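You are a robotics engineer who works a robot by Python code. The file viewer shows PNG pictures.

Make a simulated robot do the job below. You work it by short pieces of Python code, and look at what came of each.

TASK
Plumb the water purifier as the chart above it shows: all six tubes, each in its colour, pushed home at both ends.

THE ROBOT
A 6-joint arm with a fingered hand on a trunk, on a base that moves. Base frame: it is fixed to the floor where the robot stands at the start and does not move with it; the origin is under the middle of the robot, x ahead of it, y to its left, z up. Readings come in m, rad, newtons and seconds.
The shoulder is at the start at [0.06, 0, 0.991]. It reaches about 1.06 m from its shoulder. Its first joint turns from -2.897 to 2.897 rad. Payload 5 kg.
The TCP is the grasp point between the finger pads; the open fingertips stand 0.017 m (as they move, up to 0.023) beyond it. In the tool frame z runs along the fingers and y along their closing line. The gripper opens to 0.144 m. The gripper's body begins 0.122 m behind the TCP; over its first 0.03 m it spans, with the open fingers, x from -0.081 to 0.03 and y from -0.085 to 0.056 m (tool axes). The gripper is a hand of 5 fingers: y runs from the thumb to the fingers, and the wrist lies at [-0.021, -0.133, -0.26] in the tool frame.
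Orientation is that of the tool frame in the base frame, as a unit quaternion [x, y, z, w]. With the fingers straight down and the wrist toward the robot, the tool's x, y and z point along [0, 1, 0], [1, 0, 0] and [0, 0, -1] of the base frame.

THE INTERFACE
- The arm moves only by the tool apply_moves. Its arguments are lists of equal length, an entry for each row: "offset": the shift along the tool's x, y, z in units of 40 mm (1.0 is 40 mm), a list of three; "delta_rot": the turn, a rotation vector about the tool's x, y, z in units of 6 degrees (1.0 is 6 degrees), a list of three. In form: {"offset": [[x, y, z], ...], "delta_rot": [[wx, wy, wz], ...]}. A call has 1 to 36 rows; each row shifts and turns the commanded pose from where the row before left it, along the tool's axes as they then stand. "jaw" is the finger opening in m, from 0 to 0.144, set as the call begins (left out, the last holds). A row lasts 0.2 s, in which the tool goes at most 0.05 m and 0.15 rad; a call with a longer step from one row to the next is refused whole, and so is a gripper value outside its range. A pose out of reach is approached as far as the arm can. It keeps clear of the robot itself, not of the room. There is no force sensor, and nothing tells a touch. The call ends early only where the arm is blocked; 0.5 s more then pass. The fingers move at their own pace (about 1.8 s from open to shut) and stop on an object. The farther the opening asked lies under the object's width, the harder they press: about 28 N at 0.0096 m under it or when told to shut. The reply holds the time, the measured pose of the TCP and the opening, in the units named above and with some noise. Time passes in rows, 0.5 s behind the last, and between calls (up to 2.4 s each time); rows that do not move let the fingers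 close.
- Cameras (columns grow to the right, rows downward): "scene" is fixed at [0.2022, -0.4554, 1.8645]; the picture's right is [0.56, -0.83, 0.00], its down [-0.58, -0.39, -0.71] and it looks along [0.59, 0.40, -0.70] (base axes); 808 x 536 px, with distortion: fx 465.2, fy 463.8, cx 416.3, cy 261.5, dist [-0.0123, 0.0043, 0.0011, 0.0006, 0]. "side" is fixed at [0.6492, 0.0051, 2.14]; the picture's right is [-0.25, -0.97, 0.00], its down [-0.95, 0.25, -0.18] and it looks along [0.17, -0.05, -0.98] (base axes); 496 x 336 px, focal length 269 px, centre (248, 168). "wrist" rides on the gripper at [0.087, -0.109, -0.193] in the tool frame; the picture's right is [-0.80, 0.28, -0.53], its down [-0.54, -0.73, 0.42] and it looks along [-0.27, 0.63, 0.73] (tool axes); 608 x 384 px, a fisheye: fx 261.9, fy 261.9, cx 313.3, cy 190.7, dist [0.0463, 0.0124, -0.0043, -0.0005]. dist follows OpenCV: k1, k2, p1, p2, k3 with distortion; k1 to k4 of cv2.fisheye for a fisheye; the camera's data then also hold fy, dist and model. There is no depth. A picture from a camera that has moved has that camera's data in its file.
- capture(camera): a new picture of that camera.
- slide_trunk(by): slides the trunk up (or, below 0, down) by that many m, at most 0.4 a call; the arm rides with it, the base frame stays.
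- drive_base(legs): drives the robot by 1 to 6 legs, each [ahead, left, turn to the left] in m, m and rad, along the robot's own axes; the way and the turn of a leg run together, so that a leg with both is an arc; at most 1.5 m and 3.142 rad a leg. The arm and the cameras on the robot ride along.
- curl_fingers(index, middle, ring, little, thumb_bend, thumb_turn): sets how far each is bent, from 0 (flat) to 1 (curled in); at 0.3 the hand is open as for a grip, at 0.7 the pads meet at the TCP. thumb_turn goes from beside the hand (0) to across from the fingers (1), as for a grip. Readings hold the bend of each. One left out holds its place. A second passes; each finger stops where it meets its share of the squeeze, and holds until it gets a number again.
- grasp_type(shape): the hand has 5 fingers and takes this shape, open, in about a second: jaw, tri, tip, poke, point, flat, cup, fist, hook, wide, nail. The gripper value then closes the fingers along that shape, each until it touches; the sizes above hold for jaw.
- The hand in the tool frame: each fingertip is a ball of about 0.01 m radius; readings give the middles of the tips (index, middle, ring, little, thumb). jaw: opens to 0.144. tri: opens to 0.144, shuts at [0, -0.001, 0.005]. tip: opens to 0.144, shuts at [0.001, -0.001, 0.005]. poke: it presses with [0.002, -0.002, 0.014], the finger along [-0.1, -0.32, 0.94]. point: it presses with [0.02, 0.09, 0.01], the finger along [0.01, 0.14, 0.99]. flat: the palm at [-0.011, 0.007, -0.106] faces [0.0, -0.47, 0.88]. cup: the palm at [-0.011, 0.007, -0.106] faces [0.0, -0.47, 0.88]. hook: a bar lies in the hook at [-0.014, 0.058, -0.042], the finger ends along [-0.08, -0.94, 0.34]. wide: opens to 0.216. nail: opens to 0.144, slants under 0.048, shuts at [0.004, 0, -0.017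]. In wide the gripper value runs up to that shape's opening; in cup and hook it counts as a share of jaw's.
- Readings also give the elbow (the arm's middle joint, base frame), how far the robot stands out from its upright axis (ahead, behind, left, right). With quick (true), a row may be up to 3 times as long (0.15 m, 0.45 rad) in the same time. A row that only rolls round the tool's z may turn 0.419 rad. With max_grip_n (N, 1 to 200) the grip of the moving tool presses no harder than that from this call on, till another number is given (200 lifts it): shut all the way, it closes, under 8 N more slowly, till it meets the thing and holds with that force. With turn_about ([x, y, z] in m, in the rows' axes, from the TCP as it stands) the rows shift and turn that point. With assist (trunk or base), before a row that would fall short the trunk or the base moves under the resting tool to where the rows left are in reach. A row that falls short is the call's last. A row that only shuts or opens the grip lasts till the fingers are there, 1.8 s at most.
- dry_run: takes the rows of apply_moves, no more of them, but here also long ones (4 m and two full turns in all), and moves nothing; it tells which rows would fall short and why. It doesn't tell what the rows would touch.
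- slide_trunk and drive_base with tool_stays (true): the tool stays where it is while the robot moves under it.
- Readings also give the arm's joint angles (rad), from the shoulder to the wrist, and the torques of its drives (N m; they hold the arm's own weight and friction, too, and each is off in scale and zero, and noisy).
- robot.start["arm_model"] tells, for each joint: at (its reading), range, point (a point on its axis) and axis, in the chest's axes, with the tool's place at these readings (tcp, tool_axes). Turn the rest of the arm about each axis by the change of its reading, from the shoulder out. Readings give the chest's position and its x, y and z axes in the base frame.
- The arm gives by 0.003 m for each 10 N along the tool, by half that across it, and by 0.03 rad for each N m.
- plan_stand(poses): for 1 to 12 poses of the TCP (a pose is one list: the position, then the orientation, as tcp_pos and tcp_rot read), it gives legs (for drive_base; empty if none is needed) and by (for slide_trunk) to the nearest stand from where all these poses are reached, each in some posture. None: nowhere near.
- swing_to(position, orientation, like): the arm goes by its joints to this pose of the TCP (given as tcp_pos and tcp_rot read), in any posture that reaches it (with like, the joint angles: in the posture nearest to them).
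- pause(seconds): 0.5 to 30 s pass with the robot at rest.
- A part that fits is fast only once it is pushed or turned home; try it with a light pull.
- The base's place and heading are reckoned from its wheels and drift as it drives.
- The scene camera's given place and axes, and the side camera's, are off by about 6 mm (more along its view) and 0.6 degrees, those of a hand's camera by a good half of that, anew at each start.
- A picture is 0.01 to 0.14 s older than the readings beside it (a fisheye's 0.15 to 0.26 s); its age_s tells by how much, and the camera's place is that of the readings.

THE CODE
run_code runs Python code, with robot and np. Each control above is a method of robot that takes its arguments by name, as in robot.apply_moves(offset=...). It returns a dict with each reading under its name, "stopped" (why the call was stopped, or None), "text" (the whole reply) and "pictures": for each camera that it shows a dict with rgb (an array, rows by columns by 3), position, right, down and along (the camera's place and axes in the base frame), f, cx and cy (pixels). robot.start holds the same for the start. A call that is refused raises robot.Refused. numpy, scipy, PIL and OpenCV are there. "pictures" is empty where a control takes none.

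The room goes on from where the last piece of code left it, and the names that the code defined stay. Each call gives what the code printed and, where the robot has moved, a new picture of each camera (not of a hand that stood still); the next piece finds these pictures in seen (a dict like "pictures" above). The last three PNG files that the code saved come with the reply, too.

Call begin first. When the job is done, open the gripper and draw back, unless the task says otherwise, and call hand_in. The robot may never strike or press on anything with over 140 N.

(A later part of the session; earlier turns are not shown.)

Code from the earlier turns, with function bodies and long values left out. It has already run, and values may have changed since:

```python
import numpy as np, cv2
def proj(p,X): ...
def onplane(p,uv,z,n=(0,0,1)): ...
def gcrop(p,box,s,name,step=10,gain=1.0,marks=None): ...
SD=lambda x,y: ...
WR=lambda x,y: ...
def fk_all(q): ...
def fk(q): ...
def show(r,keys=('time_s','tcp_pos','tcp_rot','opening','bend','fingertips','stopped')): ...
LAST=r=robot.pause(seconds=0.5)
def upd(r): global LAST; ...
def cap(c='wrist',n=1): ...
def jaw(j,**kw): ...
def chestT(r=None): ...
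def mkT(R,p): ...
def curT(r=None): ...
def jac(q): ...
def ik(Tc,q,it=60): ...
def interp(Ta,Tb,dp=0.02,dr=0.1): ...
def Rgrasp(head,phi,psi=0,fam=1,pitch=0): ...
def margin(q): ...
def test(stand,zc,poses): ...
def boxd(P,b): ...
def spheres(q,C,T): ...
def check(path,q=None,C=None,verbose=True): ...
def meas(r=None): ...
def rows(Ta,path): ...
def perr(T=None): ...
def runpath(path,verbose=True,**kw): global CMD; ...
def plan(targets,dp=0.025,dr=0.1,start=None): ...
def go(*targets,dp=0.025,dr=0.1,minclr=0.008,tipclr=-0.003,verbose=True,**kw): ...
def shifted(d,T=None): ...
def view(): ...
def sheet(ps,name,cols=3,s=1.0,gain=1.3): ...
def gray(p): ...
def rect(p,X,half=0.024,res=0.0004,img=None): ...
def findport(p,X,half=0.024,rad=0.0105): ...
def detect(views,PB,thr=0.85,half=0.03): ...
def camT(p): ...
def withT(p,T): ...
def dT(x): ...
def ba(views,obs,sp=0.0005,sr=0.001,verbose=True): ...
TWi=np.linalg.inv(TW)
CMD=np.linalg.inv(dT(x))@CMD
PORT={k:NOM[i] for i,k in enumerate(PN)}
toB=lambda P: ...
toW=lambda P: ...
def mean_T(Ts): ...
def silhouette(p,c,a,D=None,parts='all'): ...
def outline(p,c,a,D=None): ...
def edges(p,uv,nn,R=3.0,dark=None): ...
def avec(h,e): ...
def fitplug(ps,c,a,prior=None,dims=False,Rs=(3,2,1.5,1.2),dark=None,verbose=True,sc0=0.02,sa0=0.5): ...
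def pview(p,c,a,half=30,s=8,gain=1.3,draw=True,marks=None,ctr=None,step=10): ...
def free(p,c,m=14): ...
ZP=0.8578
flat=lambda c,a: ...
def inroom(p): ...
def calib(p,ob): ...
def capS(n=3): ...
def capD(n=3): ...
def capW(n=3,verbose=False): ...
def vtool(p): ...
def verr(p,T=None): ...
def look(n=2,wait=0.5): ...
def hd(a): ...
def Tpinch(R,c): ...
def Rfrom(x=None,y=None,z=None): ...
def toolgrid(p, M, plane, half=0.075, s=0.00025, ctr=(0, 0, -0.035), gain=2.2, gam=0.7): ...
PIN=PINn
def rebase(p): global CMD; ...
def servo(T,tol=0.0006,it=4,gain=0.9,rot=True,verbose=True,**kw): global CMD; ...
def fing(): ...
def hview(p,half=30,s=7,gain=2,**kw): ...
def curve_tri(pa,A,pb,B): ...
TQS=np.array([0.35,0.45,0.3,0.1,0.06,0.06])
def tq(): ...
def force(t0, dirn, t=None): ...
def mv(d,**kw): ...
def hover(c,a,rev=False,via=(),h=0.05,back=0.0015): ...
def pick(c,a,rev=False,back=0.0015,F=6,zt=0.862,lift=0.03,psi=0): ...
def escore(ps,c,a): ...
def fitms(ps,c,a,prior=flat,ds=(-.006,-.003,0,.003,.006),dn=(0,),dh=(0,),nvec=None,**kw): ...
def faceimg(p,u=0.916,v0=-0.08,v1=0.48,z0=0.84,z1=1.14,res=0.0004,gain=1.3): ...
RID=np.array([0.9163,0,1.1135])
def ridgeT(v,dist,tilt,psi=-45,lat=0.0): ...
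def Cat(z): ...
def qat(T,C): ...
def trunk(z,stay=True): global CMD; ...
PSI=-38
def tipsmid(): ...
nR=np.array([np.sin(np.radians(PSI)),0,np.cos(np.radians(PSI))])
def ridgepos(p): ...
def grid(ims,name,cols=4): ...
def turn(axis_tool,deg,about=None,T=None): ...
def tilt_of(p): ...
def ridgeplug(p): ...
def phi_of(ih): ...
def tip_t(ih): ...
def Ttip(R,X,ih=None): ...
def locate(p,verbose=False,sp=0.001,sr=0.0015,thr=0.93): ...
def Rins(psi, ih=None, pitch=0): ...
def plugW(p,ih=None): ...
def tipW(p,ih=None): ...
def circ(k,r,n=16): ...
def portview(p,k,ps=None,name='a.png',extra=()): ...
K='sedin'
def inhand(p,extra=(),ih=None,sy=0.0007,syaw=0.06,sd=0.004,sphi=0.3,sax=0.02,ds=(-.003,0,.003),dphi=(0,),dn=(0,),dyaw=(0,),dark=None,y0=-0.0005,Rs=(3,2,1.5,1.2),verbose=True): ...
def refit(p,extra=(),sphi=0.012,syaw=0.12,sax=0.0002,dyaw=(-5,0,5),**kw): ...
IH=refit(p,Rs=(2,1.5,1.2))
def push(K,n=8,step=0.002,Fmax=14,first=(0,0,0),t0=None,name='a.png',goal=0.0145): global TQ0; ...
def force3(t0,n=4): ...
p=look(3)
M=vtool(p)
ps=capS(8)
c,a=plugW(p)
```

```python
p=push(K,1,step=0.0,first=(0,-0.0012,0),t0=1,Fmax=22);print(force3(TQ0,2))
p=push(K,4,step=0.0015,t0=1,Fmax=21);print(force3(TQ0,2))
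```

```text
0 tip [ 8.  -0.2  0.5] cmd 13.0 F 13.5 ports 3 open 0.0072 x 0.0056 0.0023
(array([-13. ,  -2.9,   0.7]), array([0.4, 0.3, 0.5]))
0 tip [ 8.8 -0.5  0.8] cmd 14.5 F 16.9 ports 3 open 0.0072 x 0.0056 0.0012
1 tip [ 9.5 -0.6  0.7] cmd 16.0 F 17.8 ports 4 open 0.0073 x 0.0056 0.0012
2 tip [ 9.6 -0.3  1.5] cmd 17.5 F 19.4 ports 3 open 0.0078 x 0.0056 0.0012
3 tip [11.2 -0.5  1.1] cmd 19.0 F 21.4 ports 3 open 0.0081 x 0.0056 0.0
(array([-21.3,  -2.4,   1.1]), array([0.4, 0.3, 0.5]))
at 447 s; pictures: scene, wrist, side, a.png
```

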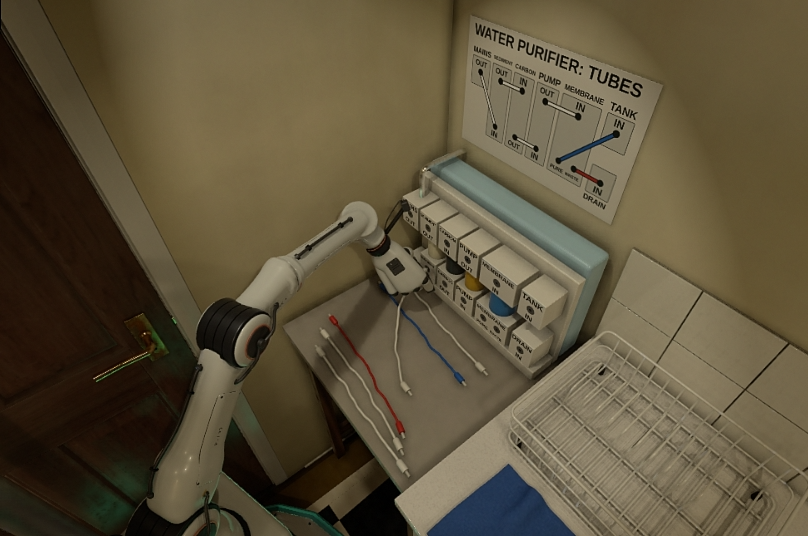

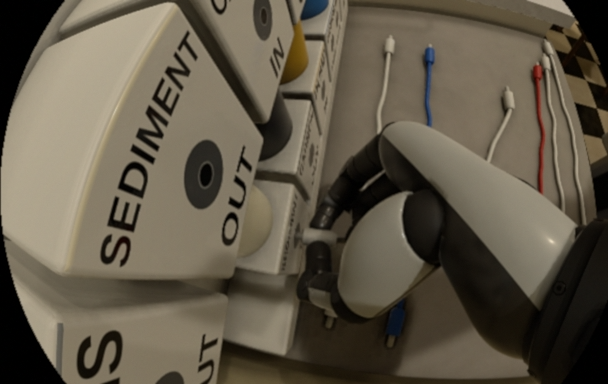

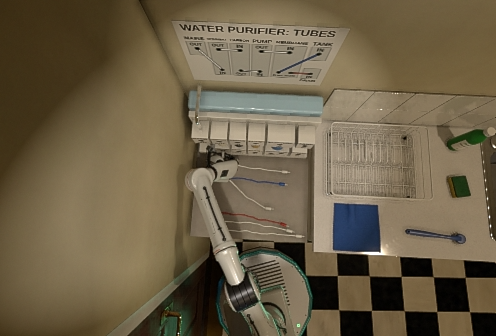

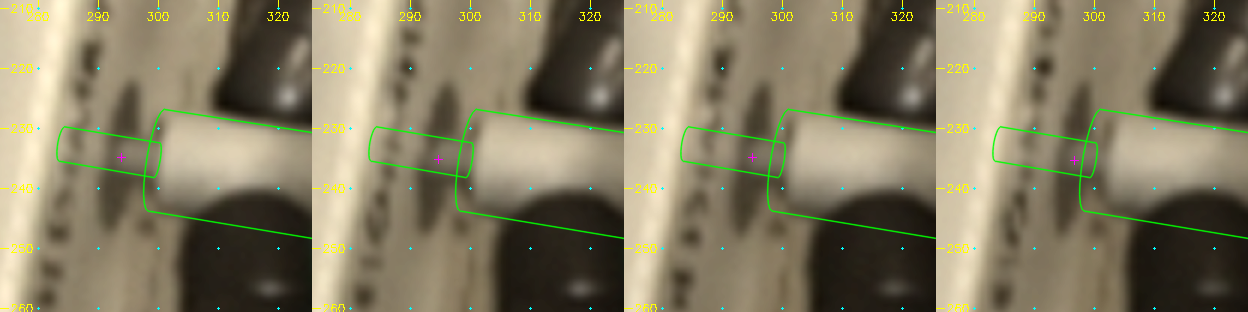

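```python
def gapview(p,K,res=0.0001,gain=1.6,lo=-0.034,hi=0.006,w=0.013):
    # picture laid on the plane through the port's axis that faces the camera; ticks each 2 mm from the face
    d=PORT[K]-p['position'];n=np.cross([1,0,0],d);n/=np.linalg.norm(n)
    us=np.arange(hi,lo,-res);ws=np.arange(-w,w,res);A,B=np.meshgrid(us,ws);P=PORT[K]+A[...,None]*np.array([1.,0,0])+B[...,None]*n
    uv=proj(p,P.reshape(-1,3)).reshape(*A.shape,2).astype(np.float32);im=np.clip(cv2.remap(p['rgb'],uv[...,0],uv[...,1],cv2.INTER_CUBIC)*gain,0,255).astype(np.uint8)
    for k in range(0,int(-lo*1000),2):
        x=int((hi+k/1000)/res);cv2.line(im,(x,0),(x,12 if k%10 else 24),(255,255,0),1);cv2.line(im,(x,im.shape[0]-8),(x,im.shape[0]),(255,255,0),1)
        if k%10==0: cv2.putText(im,str(k),(x+2,24),0,0.4,(255,255,0),1)
        for ww in (-0.0073,0,0.0073): cv2.circle(im,(x,int((ww+w)/res)),1,(0,255,255),-1)
    return im
ims=[gapview(look(3),K)]
for d in ([0,0,0.0015],[0,0,-0.003],[0,0,0.0015],[0,-0.0015,0],[0,0.003,0],[0,-0.0015,0]):
    mv(d,minclr=-0.03,tipclr=-0.03);F=force3(TQ0,1)[0];p=capW(2);print(d,np.round((tipW(p)-PORT[K])*1000,1),F,LAST['opening']);ims.append(gapview(p,K))
grid(ims,'a.png',4)
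```

```text
[0, 0, 0.0015] [11.6 -0.3  2. ] [-19.3  -2.1  -1.3] 0.0079
[0, 0, -0.003] [11.7 -0.3  1.6] [-19.8  -2.    3.2] 0.0084
[0, 0, 0.0015] [11.8 -0.3  1.6] [-20.7  -2.3   2.7] 0.0084
[0, -0.0015, 0] [12.  -0.5  1.7] [-20.4  -0.    1.5] 0.0084
[0, 0.003, 0] [12.3 -0.2  1.4] [-19.6  -4.1   0.9] 0.0084
[0, -0.0015, 0] [12.7 -0.3  1.3] [-21.2  -1.7   1.1] 0.0084
at 454 s; pictures: scene, wrist, side, a.png
```

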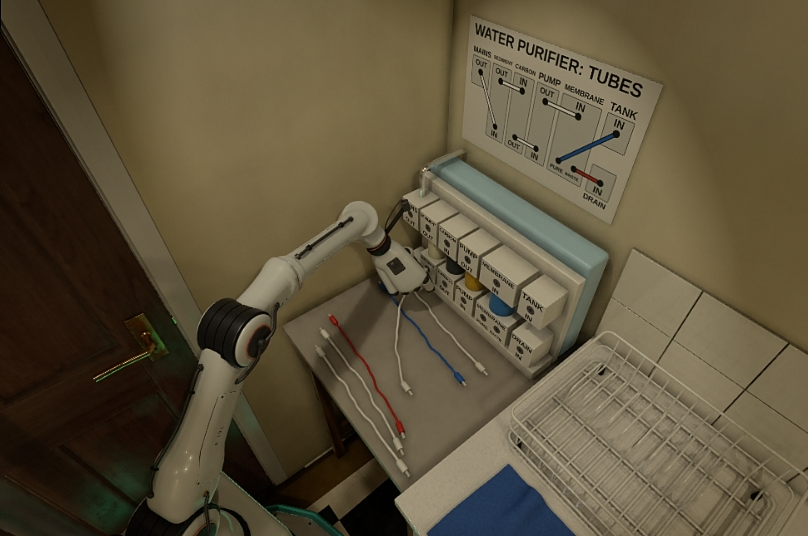

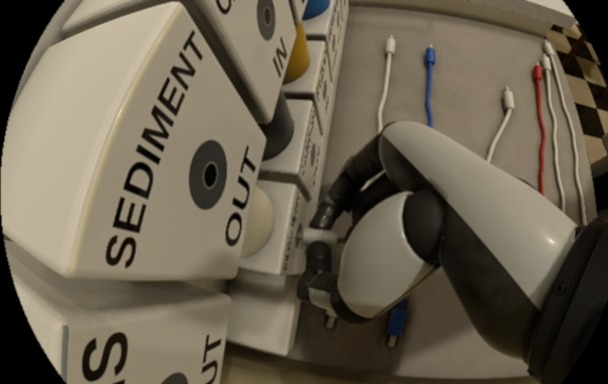

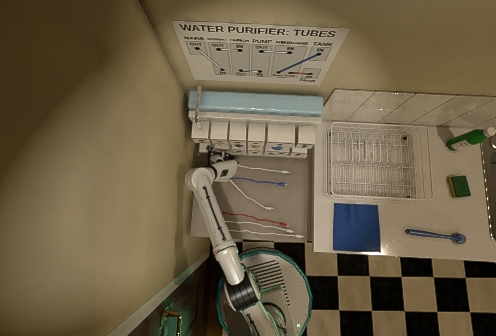

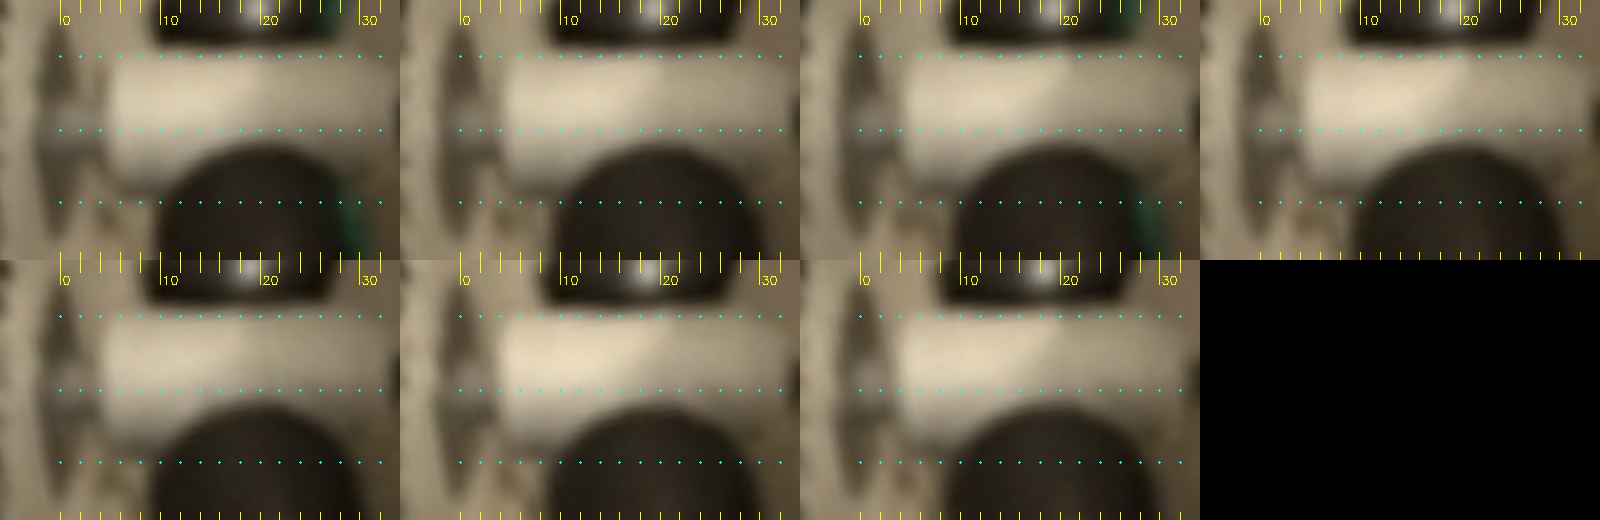

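```python
jaw(0.0,max_grip_n=40)
ims=[]
for i in range(4):
    mv([0.0015,0,0],minclr=-0.03,tipclr=-0.03);F=force3(TQ0,2)[0];p=capW(2);print(np.round((tipW(p)-PORT[K])*1000,1),F,fing());ims.append(gapview(p,K))
    if F[0]<-30:break
grid(ims,'a.png',4)
```

```text
[13.  -0.5  1.2] [-22.3  -1.1   1.9] open 0.0084 idx [0.0056, 0.0129, -0.0158] th [-0.0001, -0.0138, -0.0198] tq [4.32, -33.56, -1.08, -19.99, -4.14, -5.1, 0.19]
[13.5 -0.4  1.3] [-25.   -1.2   1.7] open 0.0087 idx [0.0053, 0.0136, -0.0171] th [-0.0008, -0.013, -0.0204] tq [5.72, -33.51, -1.05, -21.1, -4.4, -5.58, 0.39]
[17.5 -0.3  1.4] [-24.6  -1.7   1.5] open 0.0083 idx [0.0053, 0.0136, -0.0171] th [-0.0008, -0.013, -0.0204] tq [4.68, -33.3, -1.34, -20.68, -4.02, -5.07, 0.14]
[17.8 -0.1  1.9] [-21.4  -3.    2.5] open 0.0083 idx [0.0053, 0.0136, -0.0171] th [-0.0008, -0.013, -0.0204] tq [3.6, -33.28, -0.81, -19.69, -3.5, -5.03, 0.12]
at 460 s; pictures: scene, wrist, side, a.png
```

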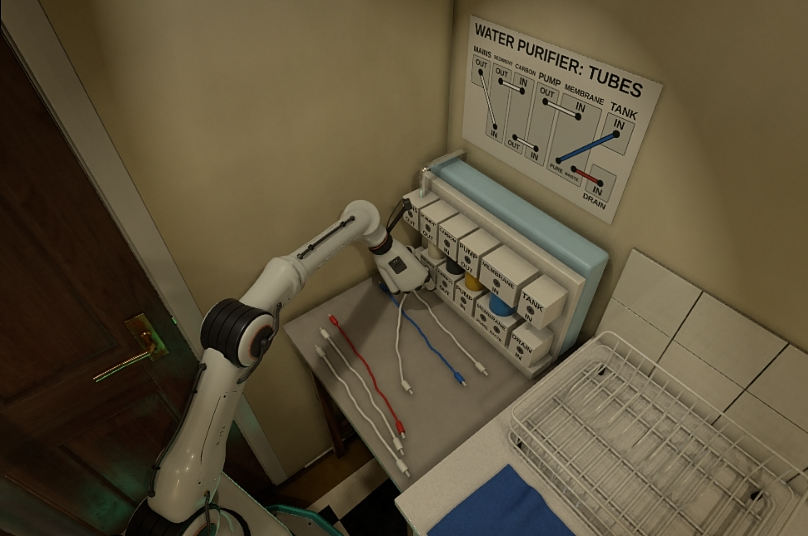

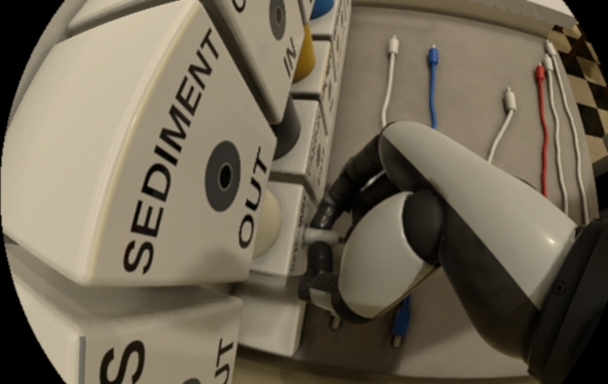

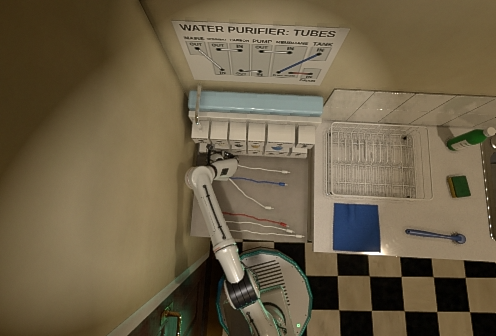

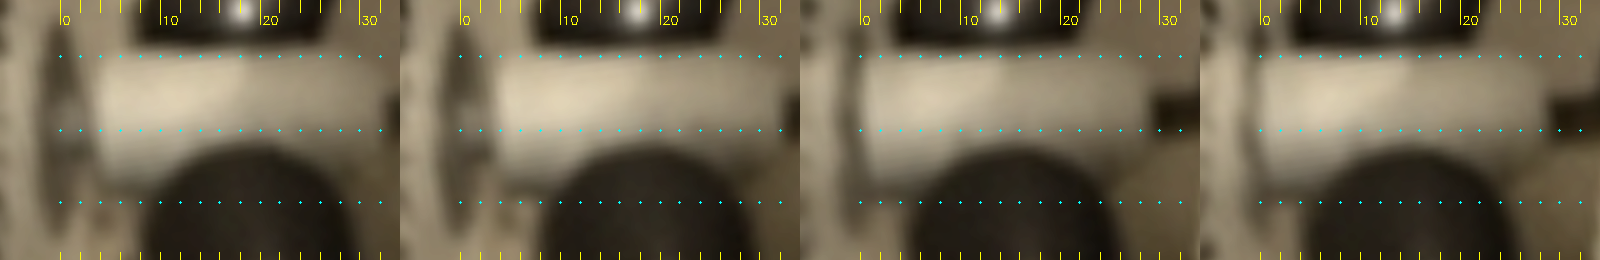

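```python
ims=[]
for i in range(3):
    mv([0.0015,0,0],minclr=-0.03,tipclr=-0.03);F=force3(TQ0,2)[0];p=capW(2);print(np.round((tipW(p)-PORT[K])*1000,1),F,LAST['opening']);ims.append(gapview(p,K))
    if F[0]<-28:break
for i in range(8):
    mv([-0.003 if F[0]<-6 else -0.0015,0,0],minclr=-0.03,tipclr=-0.03);F=force3(TQ0,1)[0];p=capW(2);print(np.round((tipW(p)-PORT[K])*1000,1),F,LAST['opening'])
    if F[0]>4:break
ims.append(gapview(p,K))
grid(ims,'a.png',4)
```

```text
[17.9 -0.   1.9] [-23.9  -2.5   2.1] 0.0089
[18.3 -0.2  1.5] [-27.6  -3.2   2.1] 0.009
[18.4 -0.1  1.4] [-31.8  -3.8   2.7] 0.0098
[18.3 -0.1  1.4] [-23.6  -2.7   1.7] 0.0093
[17.6  0.   1.7] [-14.9  -2.6   1.9] 0.009
[17.   0.1  1.8] [-8.6 -2.5  2.3] 0.0085
[16.5  0.1  1.2] [-0.8 -0.2  3.6] 0.008
[15.9  0.1  1.5] [ 3.1 -0.1  2.9] 0.0075
[15.4  0.4  2.2] [ 6.3 -0.9  1.4] 0.0072
at 471 s; pictures: scene, wrist, side, a.png
```

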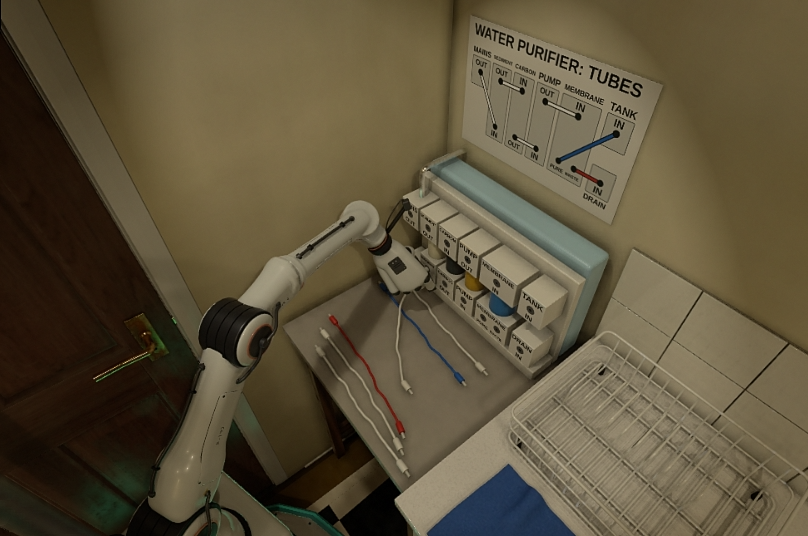

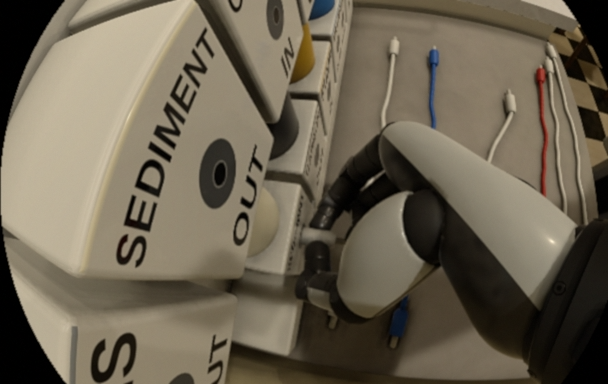

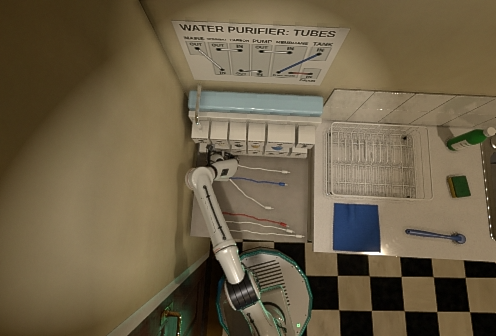

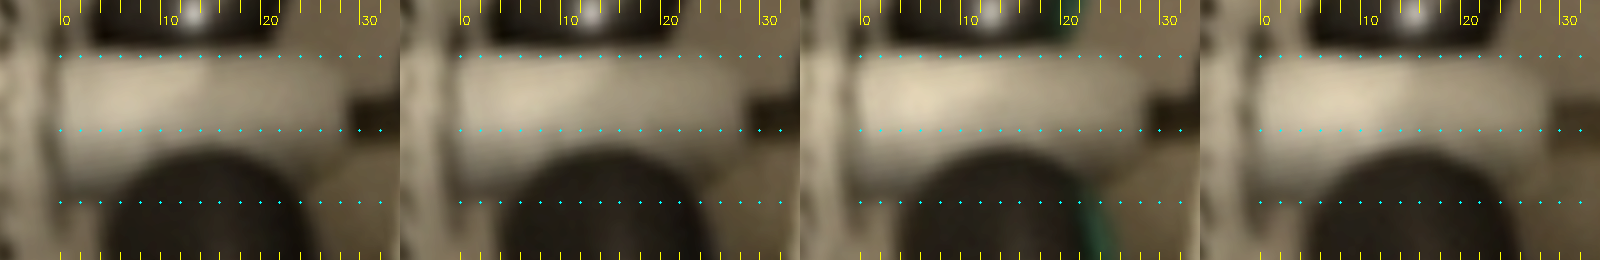

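```python
def release(op=0.024,up=0.035):
    jaw(op,max_grip_n=10);upd(robot.pause(seconds=0.7));p=capW(1);rebase(p)
    z=CMD[:3,2];n=np.array([0,z[1],z[2]]);n/=np.linalg.norm(n)
    mv(-n*up*0.5+[-0.004,0,0],dp=0.006,minclr=-0.01,tipclr=-0.01);mv(-n*up*0.5+[-0.02,0,0],dp=0.012,minclr=-0.01,tipclr=-0.01)
mv([0.002,0,0],minclr=-0.03,tipclr=-0.03);release()
go(Tpinch(Rgrasp(20,30,15),[0.76,0.17,1.02]),minclr=0.003);p=look(3);rebase(p);ps=capS()
grid([gapview(p,K),gcrop(ps,(370,250,450,420),4,None,gain=1.4)],'a.png')
```

```text
at [0.761  0.1762 1.0043] err mm/deg [-2.9  0.7  0.3] [-0.37 -0.09 -0.1 ] open 0.0241
at 479 s; pictures: scene, wrist, side, a.png
```

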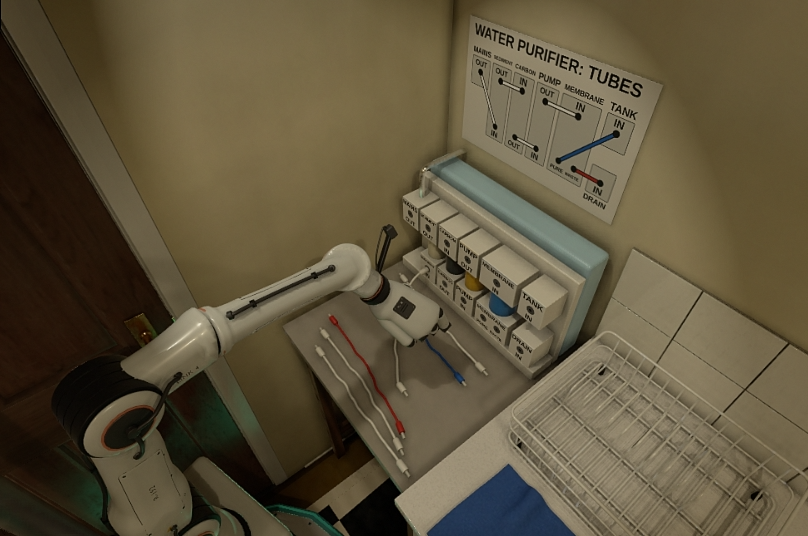

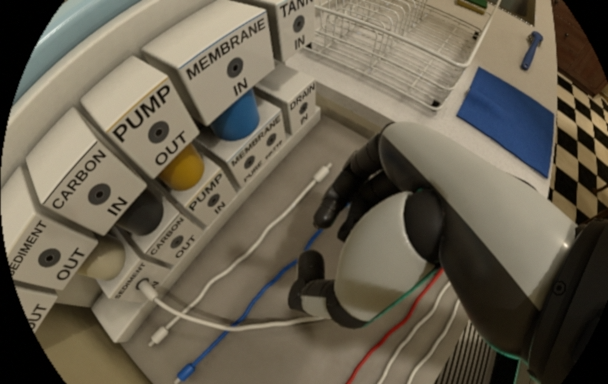

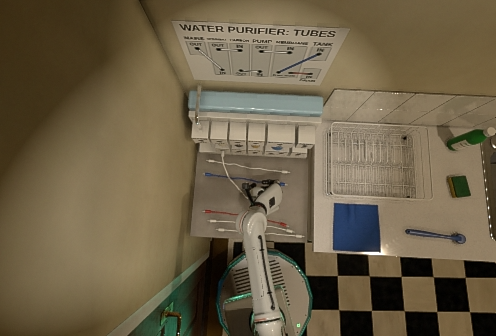

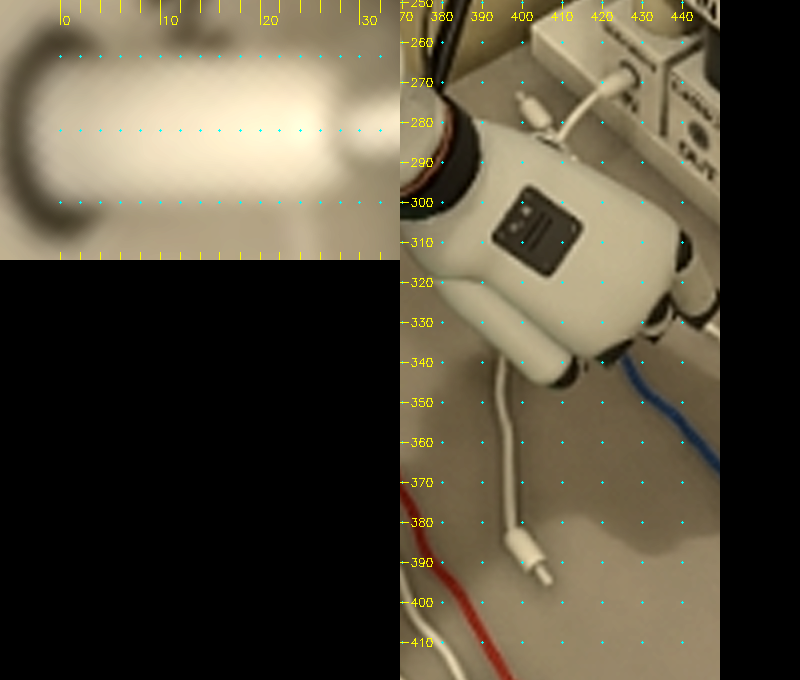

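```python
def fromscene(ps,back,tip,z=ZP):
    b=onplane(ps,back,z);t=onplane(ps,tip,z);a=(t-b)/np.linalg.norm(t-b);return (b+t)/2-a*0.007,a
c,a=fromscene(ps,(398,383),(406.5,394.5));c,a=fitms([ps],c,a,ds=(-.002,0,.002),Rs=(2,1.5,1.2))
p=hover(c,a,via=[Tpinch(Rgrasp(-30,10),[0.68,0.13,0.99])]);ps=capS()
c,a=fitms([p],c,a,dh=(-5,5))
grid([pview(p,c,a,40,6),pview(ps,c,a,24,10)],'b.png')
p=pick(c,a)
```

```text
fit c [655.7 122.2 857.8] head -93.4 elev -0.0 score 44.5
at [0.6563 0.1254 0.8941] err mm/deg [ 0.8 -1.9 -0.9] [-0.09  0.07 -0.27] open 0.0255
fit c [656.  119.1 857.8] head -95.7 elev 0.0 score 42.1
servo 2 left mm [-0.1 -0.3  1.7] deg [-0.12 -0.09 -0.23] ports 0
down 3 F 7.3 seen [-0.8  0.6 -1.3]
shut open 0.0109 idx [0.0049, 0.0156, -0.0176] th [0.0032, -0.0159, -0.0184] tq [0.76, -27.64, -0.9, -11.03, 0.21, 1.07, 0.04]
up open 0.0102 idx [0.0049, 0.0157, -0.0163] th [0.0032, -0.0159, -0.0184] tq [-0.12, -28.33, -1.22, -11.82, 0.23, 1.62, 0.09]
held? open 0.0086 idx [0.0053, 0.0141, -0.0156] th [0.0032, -0.0159, -0.0184] tq [-0.46, -28.02, -1.69, -12.62, 0.37, 1.42, 0.13]
at 499 s; pictures: scene, wrist, side, b.png, a.png
```

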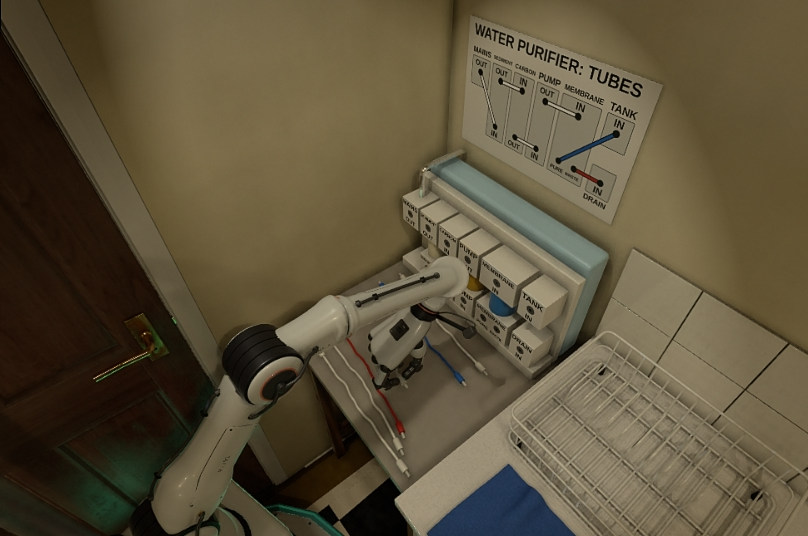

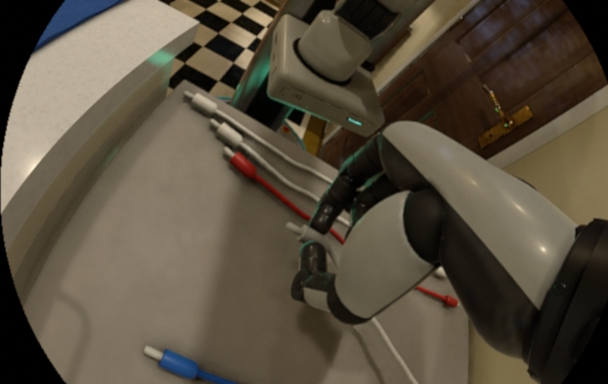

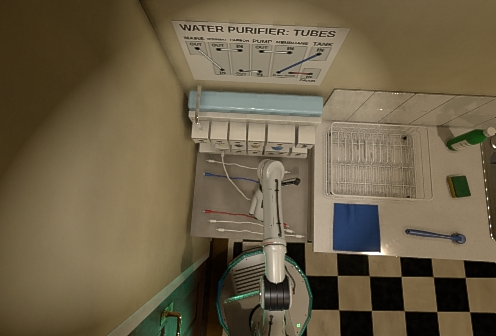

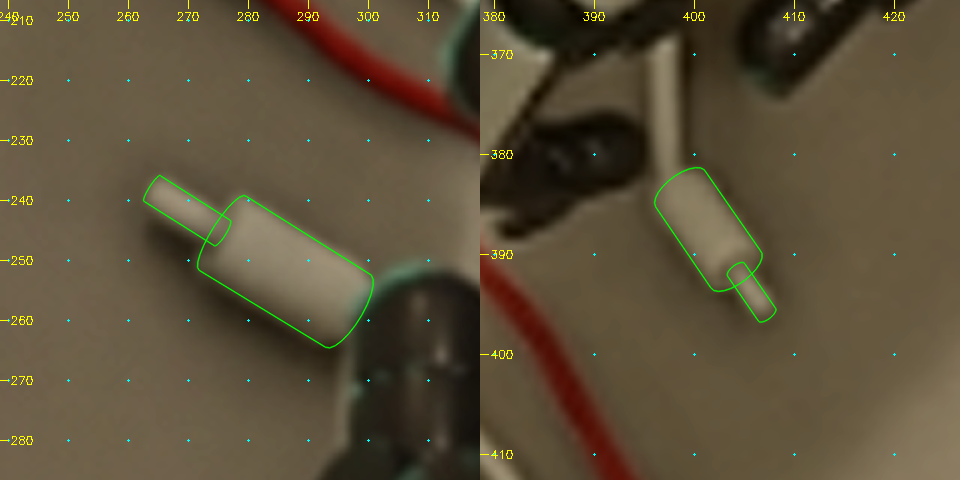

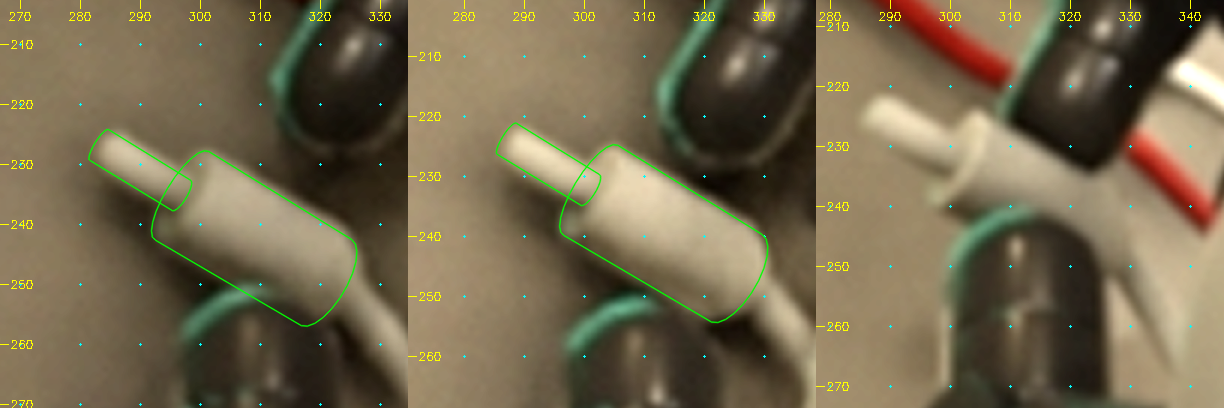

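```python
ANCH=None
_check0=check
def check(path,q=None,C=None,verbose=True):
    res=_check0(path,q,C,verbose)
    if ANCH is not None:
        d=max(np.linalg.norm((T@np.r_[PIN-[0.012,0,0],1])[:3]-ANCH) for T in path);d0=np.linalg.norm((CMD@np.r_[PIN-[0.012,0,0],1])[:3]-ANCH)
        if verbose: print('tether',round(d,3))
        if d>0.318 and d>d0+0.002: res['err']=9;res['tether']=d
    return res
def toridge(vR,via,ztr=0.80):
    go(*via,dp=0.02,dr=0.08,max_grip_n=9);trunk(ztr);p=look();rebase(p);print(fing())
    go(ridgeT(vR,0.07,0,PSI),ridgeT(vR,0.028,0,PSI),dp=0.015,dr=0.06,verbose=False);p=servo(ridgeT(vR,0.022,0,PSI),it=3);print(fing())
    return p
def center(vR,wig=(-5,-5,-5,7.5,7.5,7.5),goal=8.3):
    global IH
    go(ridgeT(vR,0.017,0,PSI),dp=0.005,minclr=0.002,verbose=False);p=servo(ridgeT(vR,0.017,0,PSI),minclr=0.002,it=2)
    jaw(0.0,max_grip_n=5);t0=tq();ims=[]
    for i in range(4):
        mv(-nR*0.003,dp=0.0015);p=look(1);f=force(t0,nR);print('press',ridgepos(p),'F %.1f'%f,LAST['opening'])
        if f>11 or ridgepos(p)[0]<goal:break
    ims.append(pview(p,*ridgeplug(p),28,6,gain=1.7))
    for w in wig:
        go(turn([0,1,0],w),minclr=-0.01,tipclr=-0.015,verbose=False,dr=0.05);p=look(1);d=ridgepos(p)
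        print('tilt %.1f'%tilt_of(p),d,LAST['opening']);ims.append(pview(p,*ridgeplug(p),28,6,gain=1.7))
        if d[0]<6.5: mv(nR*0.0015)
        if LAST['opening']<0.006:break
    return p,ims
def leave_ridge():
    global IH
    jaw(0.0,max_grip_n=12);mv(nR*0.012,dp=0.004);mv(nR*0.03,dp=0.01);p=look(2);rebase(p);print(fing())
    IH=(PIN+[0.003,0,0.0005],np.array([1,0.025,0.]));IH,c,a=inhand(p,dphi=(-12,0,12),syaw=0.04,sd=0.003,sphi=0.4);return p,c,a
def ridgepos(p):
    pc=(vtool(p)@np.r_[PIN,1])[:3]-RID;return round(float(pc@nR*1000),1),round(float(pc@np.array([nR[2],0,-nR[0]])*1000),1)
ANCH=PORT['sedin']-[0.027,0,0]
p=toridge(0.19,[Tpinch(Rgrasp(-60,0),[0.69,0.15,0.95]),Tpinch(Rgrasp(0,0),[0.73,0.17,1.02]),Tpinch(Rgrasp(75,0,-22),[0.80,0.2,1.12])])
grid([hview(p,60,5,gain=1.5)],'a.png')
```

```text
at [0.8068 0.1961 1.1058] err mm/deg [1.1 1.2 1.3] [-0.03  0.09  0.08] open 0.009
trunk 0.7997 [0.807 0.196 1.108] [0.0, 0.106, 0.0, 1.182, -0.901, 1.157, 0.353]
open 0.0077 idx [0.005, 0.0132, -0.0163] th [0.0035, -0.0156, -0.0165] tq [-0.22, -22.06, -1.4, -16.34, -1.51, -2.72, 0.14]
servo 3 left mm [0.  0.3 0.6] deg [-0.11 -0.15 -0.13] ports 7
open 0.0076 idx [0.005, 0.0132, -0.0163] th [0.0035, -0.0156, -0.0165] tq [-0.57, -25.04, -0.67, -18.41, -0.33, -3.21, 0.13]
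at 518 s; pictures: scene, wrist, side, a.png
```

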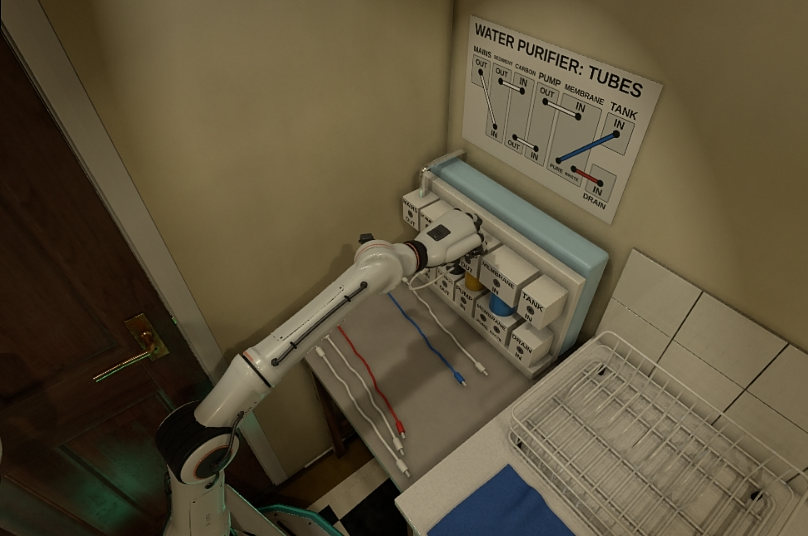

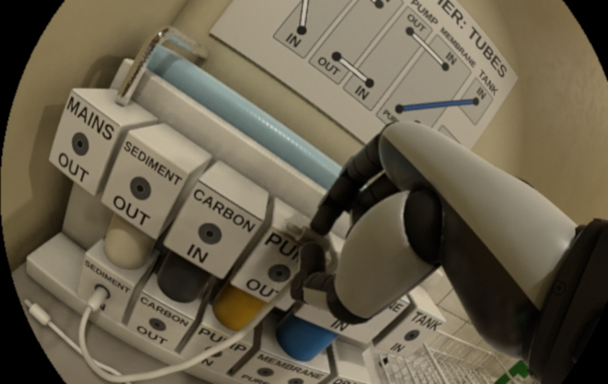

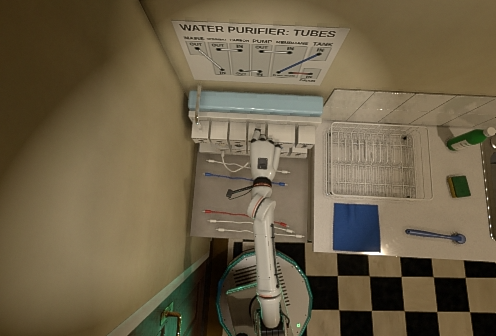

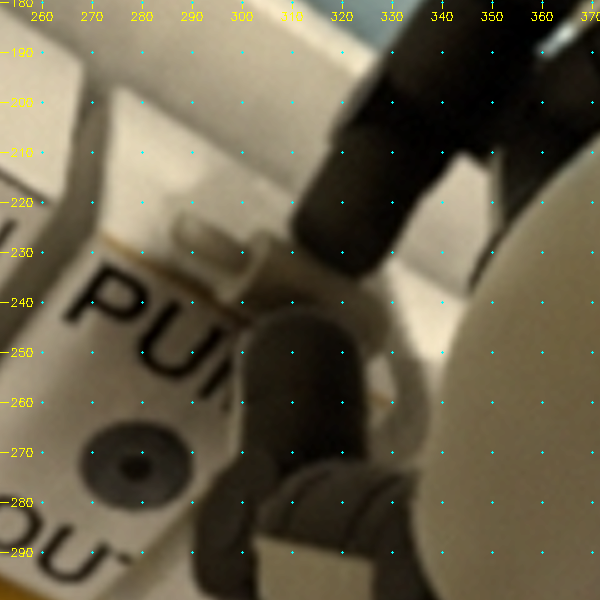

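```python
p,ims=center(0.19)
p,c,a=leave_ridge();ims.append(pview(p,c,a,28,6,gain=1.7));grid(ims,'a.png',4)
```

```text
servo 2 left mm [ 0.2  0.4 -0.6] deg [-0.09 -0.12 -0.13] ports 6
press (15.3, -0.4) F 0.5 0.0065
press (14.4, 0.2) F 2.9 0.0074
press (13.9, 0.0) F 5.5 0.0077
press (13.5, 0.5) F 6.1 0.0083
tilt -4.8 (13.6, 0.1) 0.0086
tilt -9.7 (13.4, 0.3) 0.0085
tilt -14.6 (12.9, 0.3) 0.0087
tilt -7.2 (13.1, 0.7) 0.0086
tilt 0.0 (13.0, 1.0) 0.0085
tilt 7.5 (12.5, 0.7) 0.0086
open 0.0065 idx [0.0046, 0.0126, -0.0168] th [0.0029, -0.0163, -0.0177] tq [-0.27, -24.43, -1.15, -17.77, 0.25, -3.32, 0.02]
in hand c [  2.9  -1.3 -12.2] phi 1.3 yaw 2.5 depth 4.8 ahead -0.5 score 20.1
at 539 s; pictures: scene, wrist, side, a.png
```

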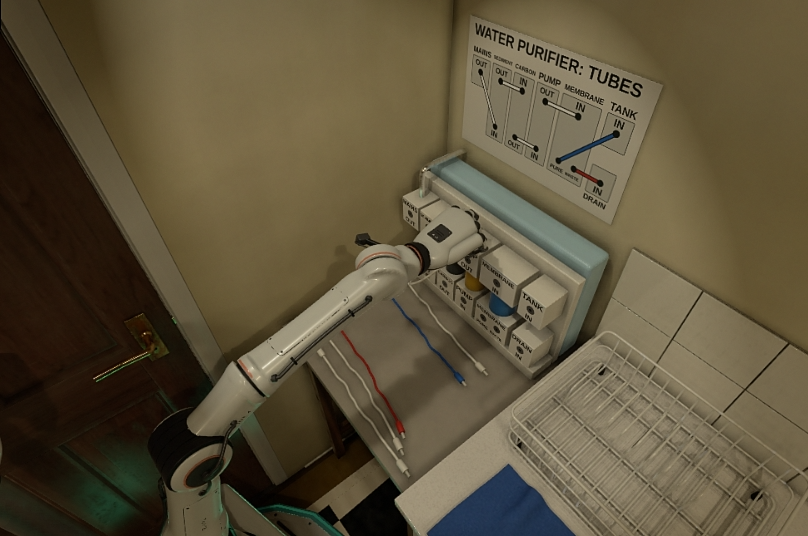

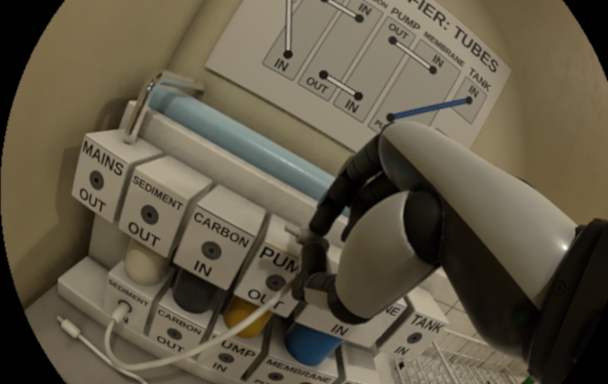

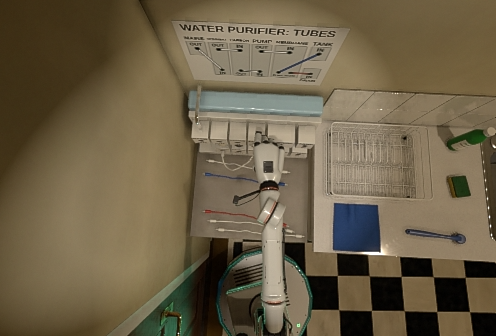

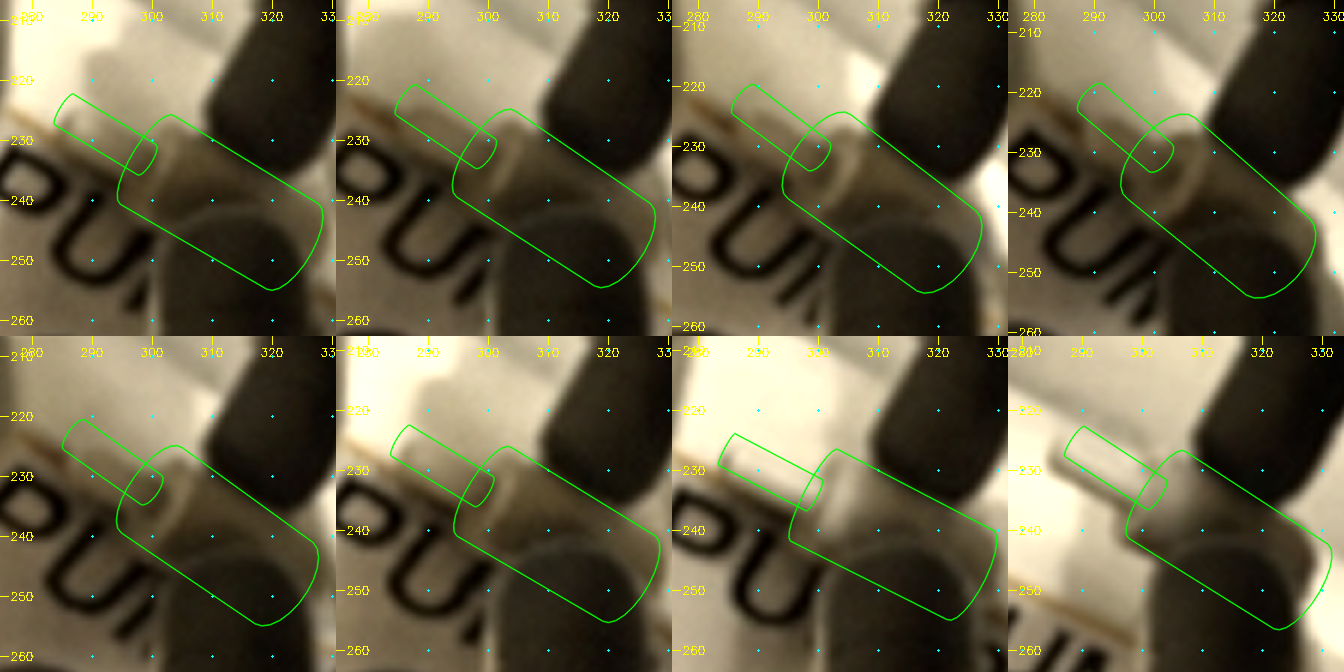

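```python
def center(vR,op=0.012,depth=0.0062):
    go(ridgeT(vR,0.020,0,PSI),dp=0.008,dr=0.05,minclr=0.002,verbose=False);p=servo(ridgeT(vR,0.017,0,PSI),minclr=0.002,it=3)
    t0=tq();ims=[]
    go(ridgeT(vR,depth,0,PSI),dp=0.002,minclr=-0.01,tipclr=-0.015,verbose=False);p=look(1);print('press',ridgepos(p),'F %.1f'%force(t0,nR),LAST['opening']);ims.append(pview(p,*ridgeplug(p),28,6,gain=1.7))
    jaw(op,max_grip_n=8)
    for i in range(2):
        p=look(1);print('loose',ridgepos(p),'F %.1f'%force(t0,nR),fing());ims.append(pview(p,*ridgeplug(p),28,6,gain=1.7))
    return p,ims,t0
p,ims,t0=center(0.19);grid(ims,'a.png',4)
```

```text
servo 1 left mm [ 0.3 -0.2 -0.1] deg [-0.05 -0.04  0.11] ports 6
press (12.8, -0.0) F 7.8 0.0087
loose (5.2, -0.2) F 2.4 open 0.0124 idx [0.004, 0.0163, -0.0163] th [0.0029, -0.0175, -0.0181] tq [-0.38, -24.69, -1.59, -17.04, -0.4, -2.75, 0.05]
loose (5.4, -0.1) F 3.7 open 0.0118 idx [0.004, 0.0163, -0.0163] th [0.0025, -0.0171, -0.0173] tq [-0.21, -24.0, -0.6, -16.73, -0.35, -2.51, -0.02]
at 547 s; pictures: scene, wrist, side, a.png
```

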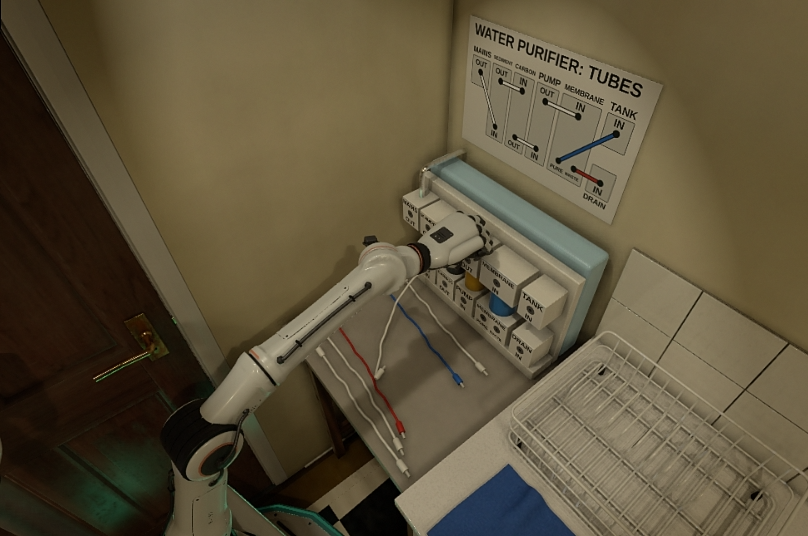

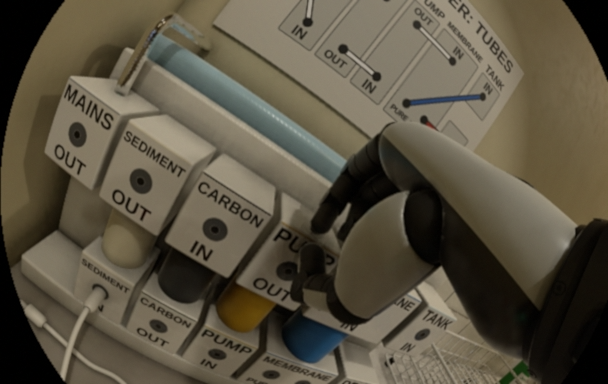

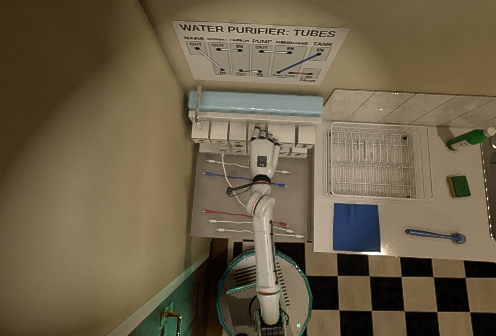

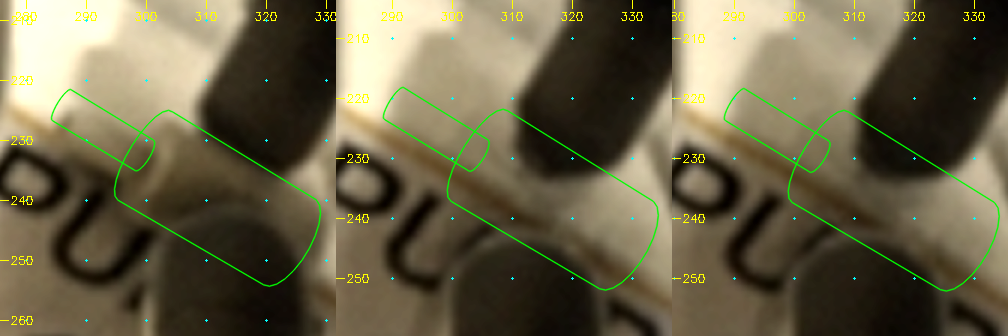

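```python
ANCH=None
mv(nR*0.03,dp=0.008);p=look();rebase(p)
go(Tpinch(Rgrasp(75,0,-22),[0.80,0.15,1.10]),jaw=0.027);trunk(0.99)
go(Tpinch(Rgrasp(80,0,0),[0.70,0.06,0.99]));p=look(3);rebase(p);ps=capS();pd=capD()
grid([gcrop(ps,(345,335,425,415),7,None,gain=1.4),gcrop(p,(60,200,260,384),3,None,gain=1.4,step=20)],'a.png')
```

```text
at [0.8078 0.142  1.0844] err mm/deg [ 2.1 -2.8 -0.1] [ 0.37 -0.3   0.18] open 0.0235
trunk 0.9897 [0.806 0.141 1.085] [0.115, 0.0, 0.0, 1.833, -1.049, 0.576, 0.935]
at [0.701  0.0592 0.9756] err mm/deg [1.1 2.7 2.6] [ 0.08  0.09 -0.11] open 0.0235
at 557 s; pictures: scene, wrist, side, a.png
```

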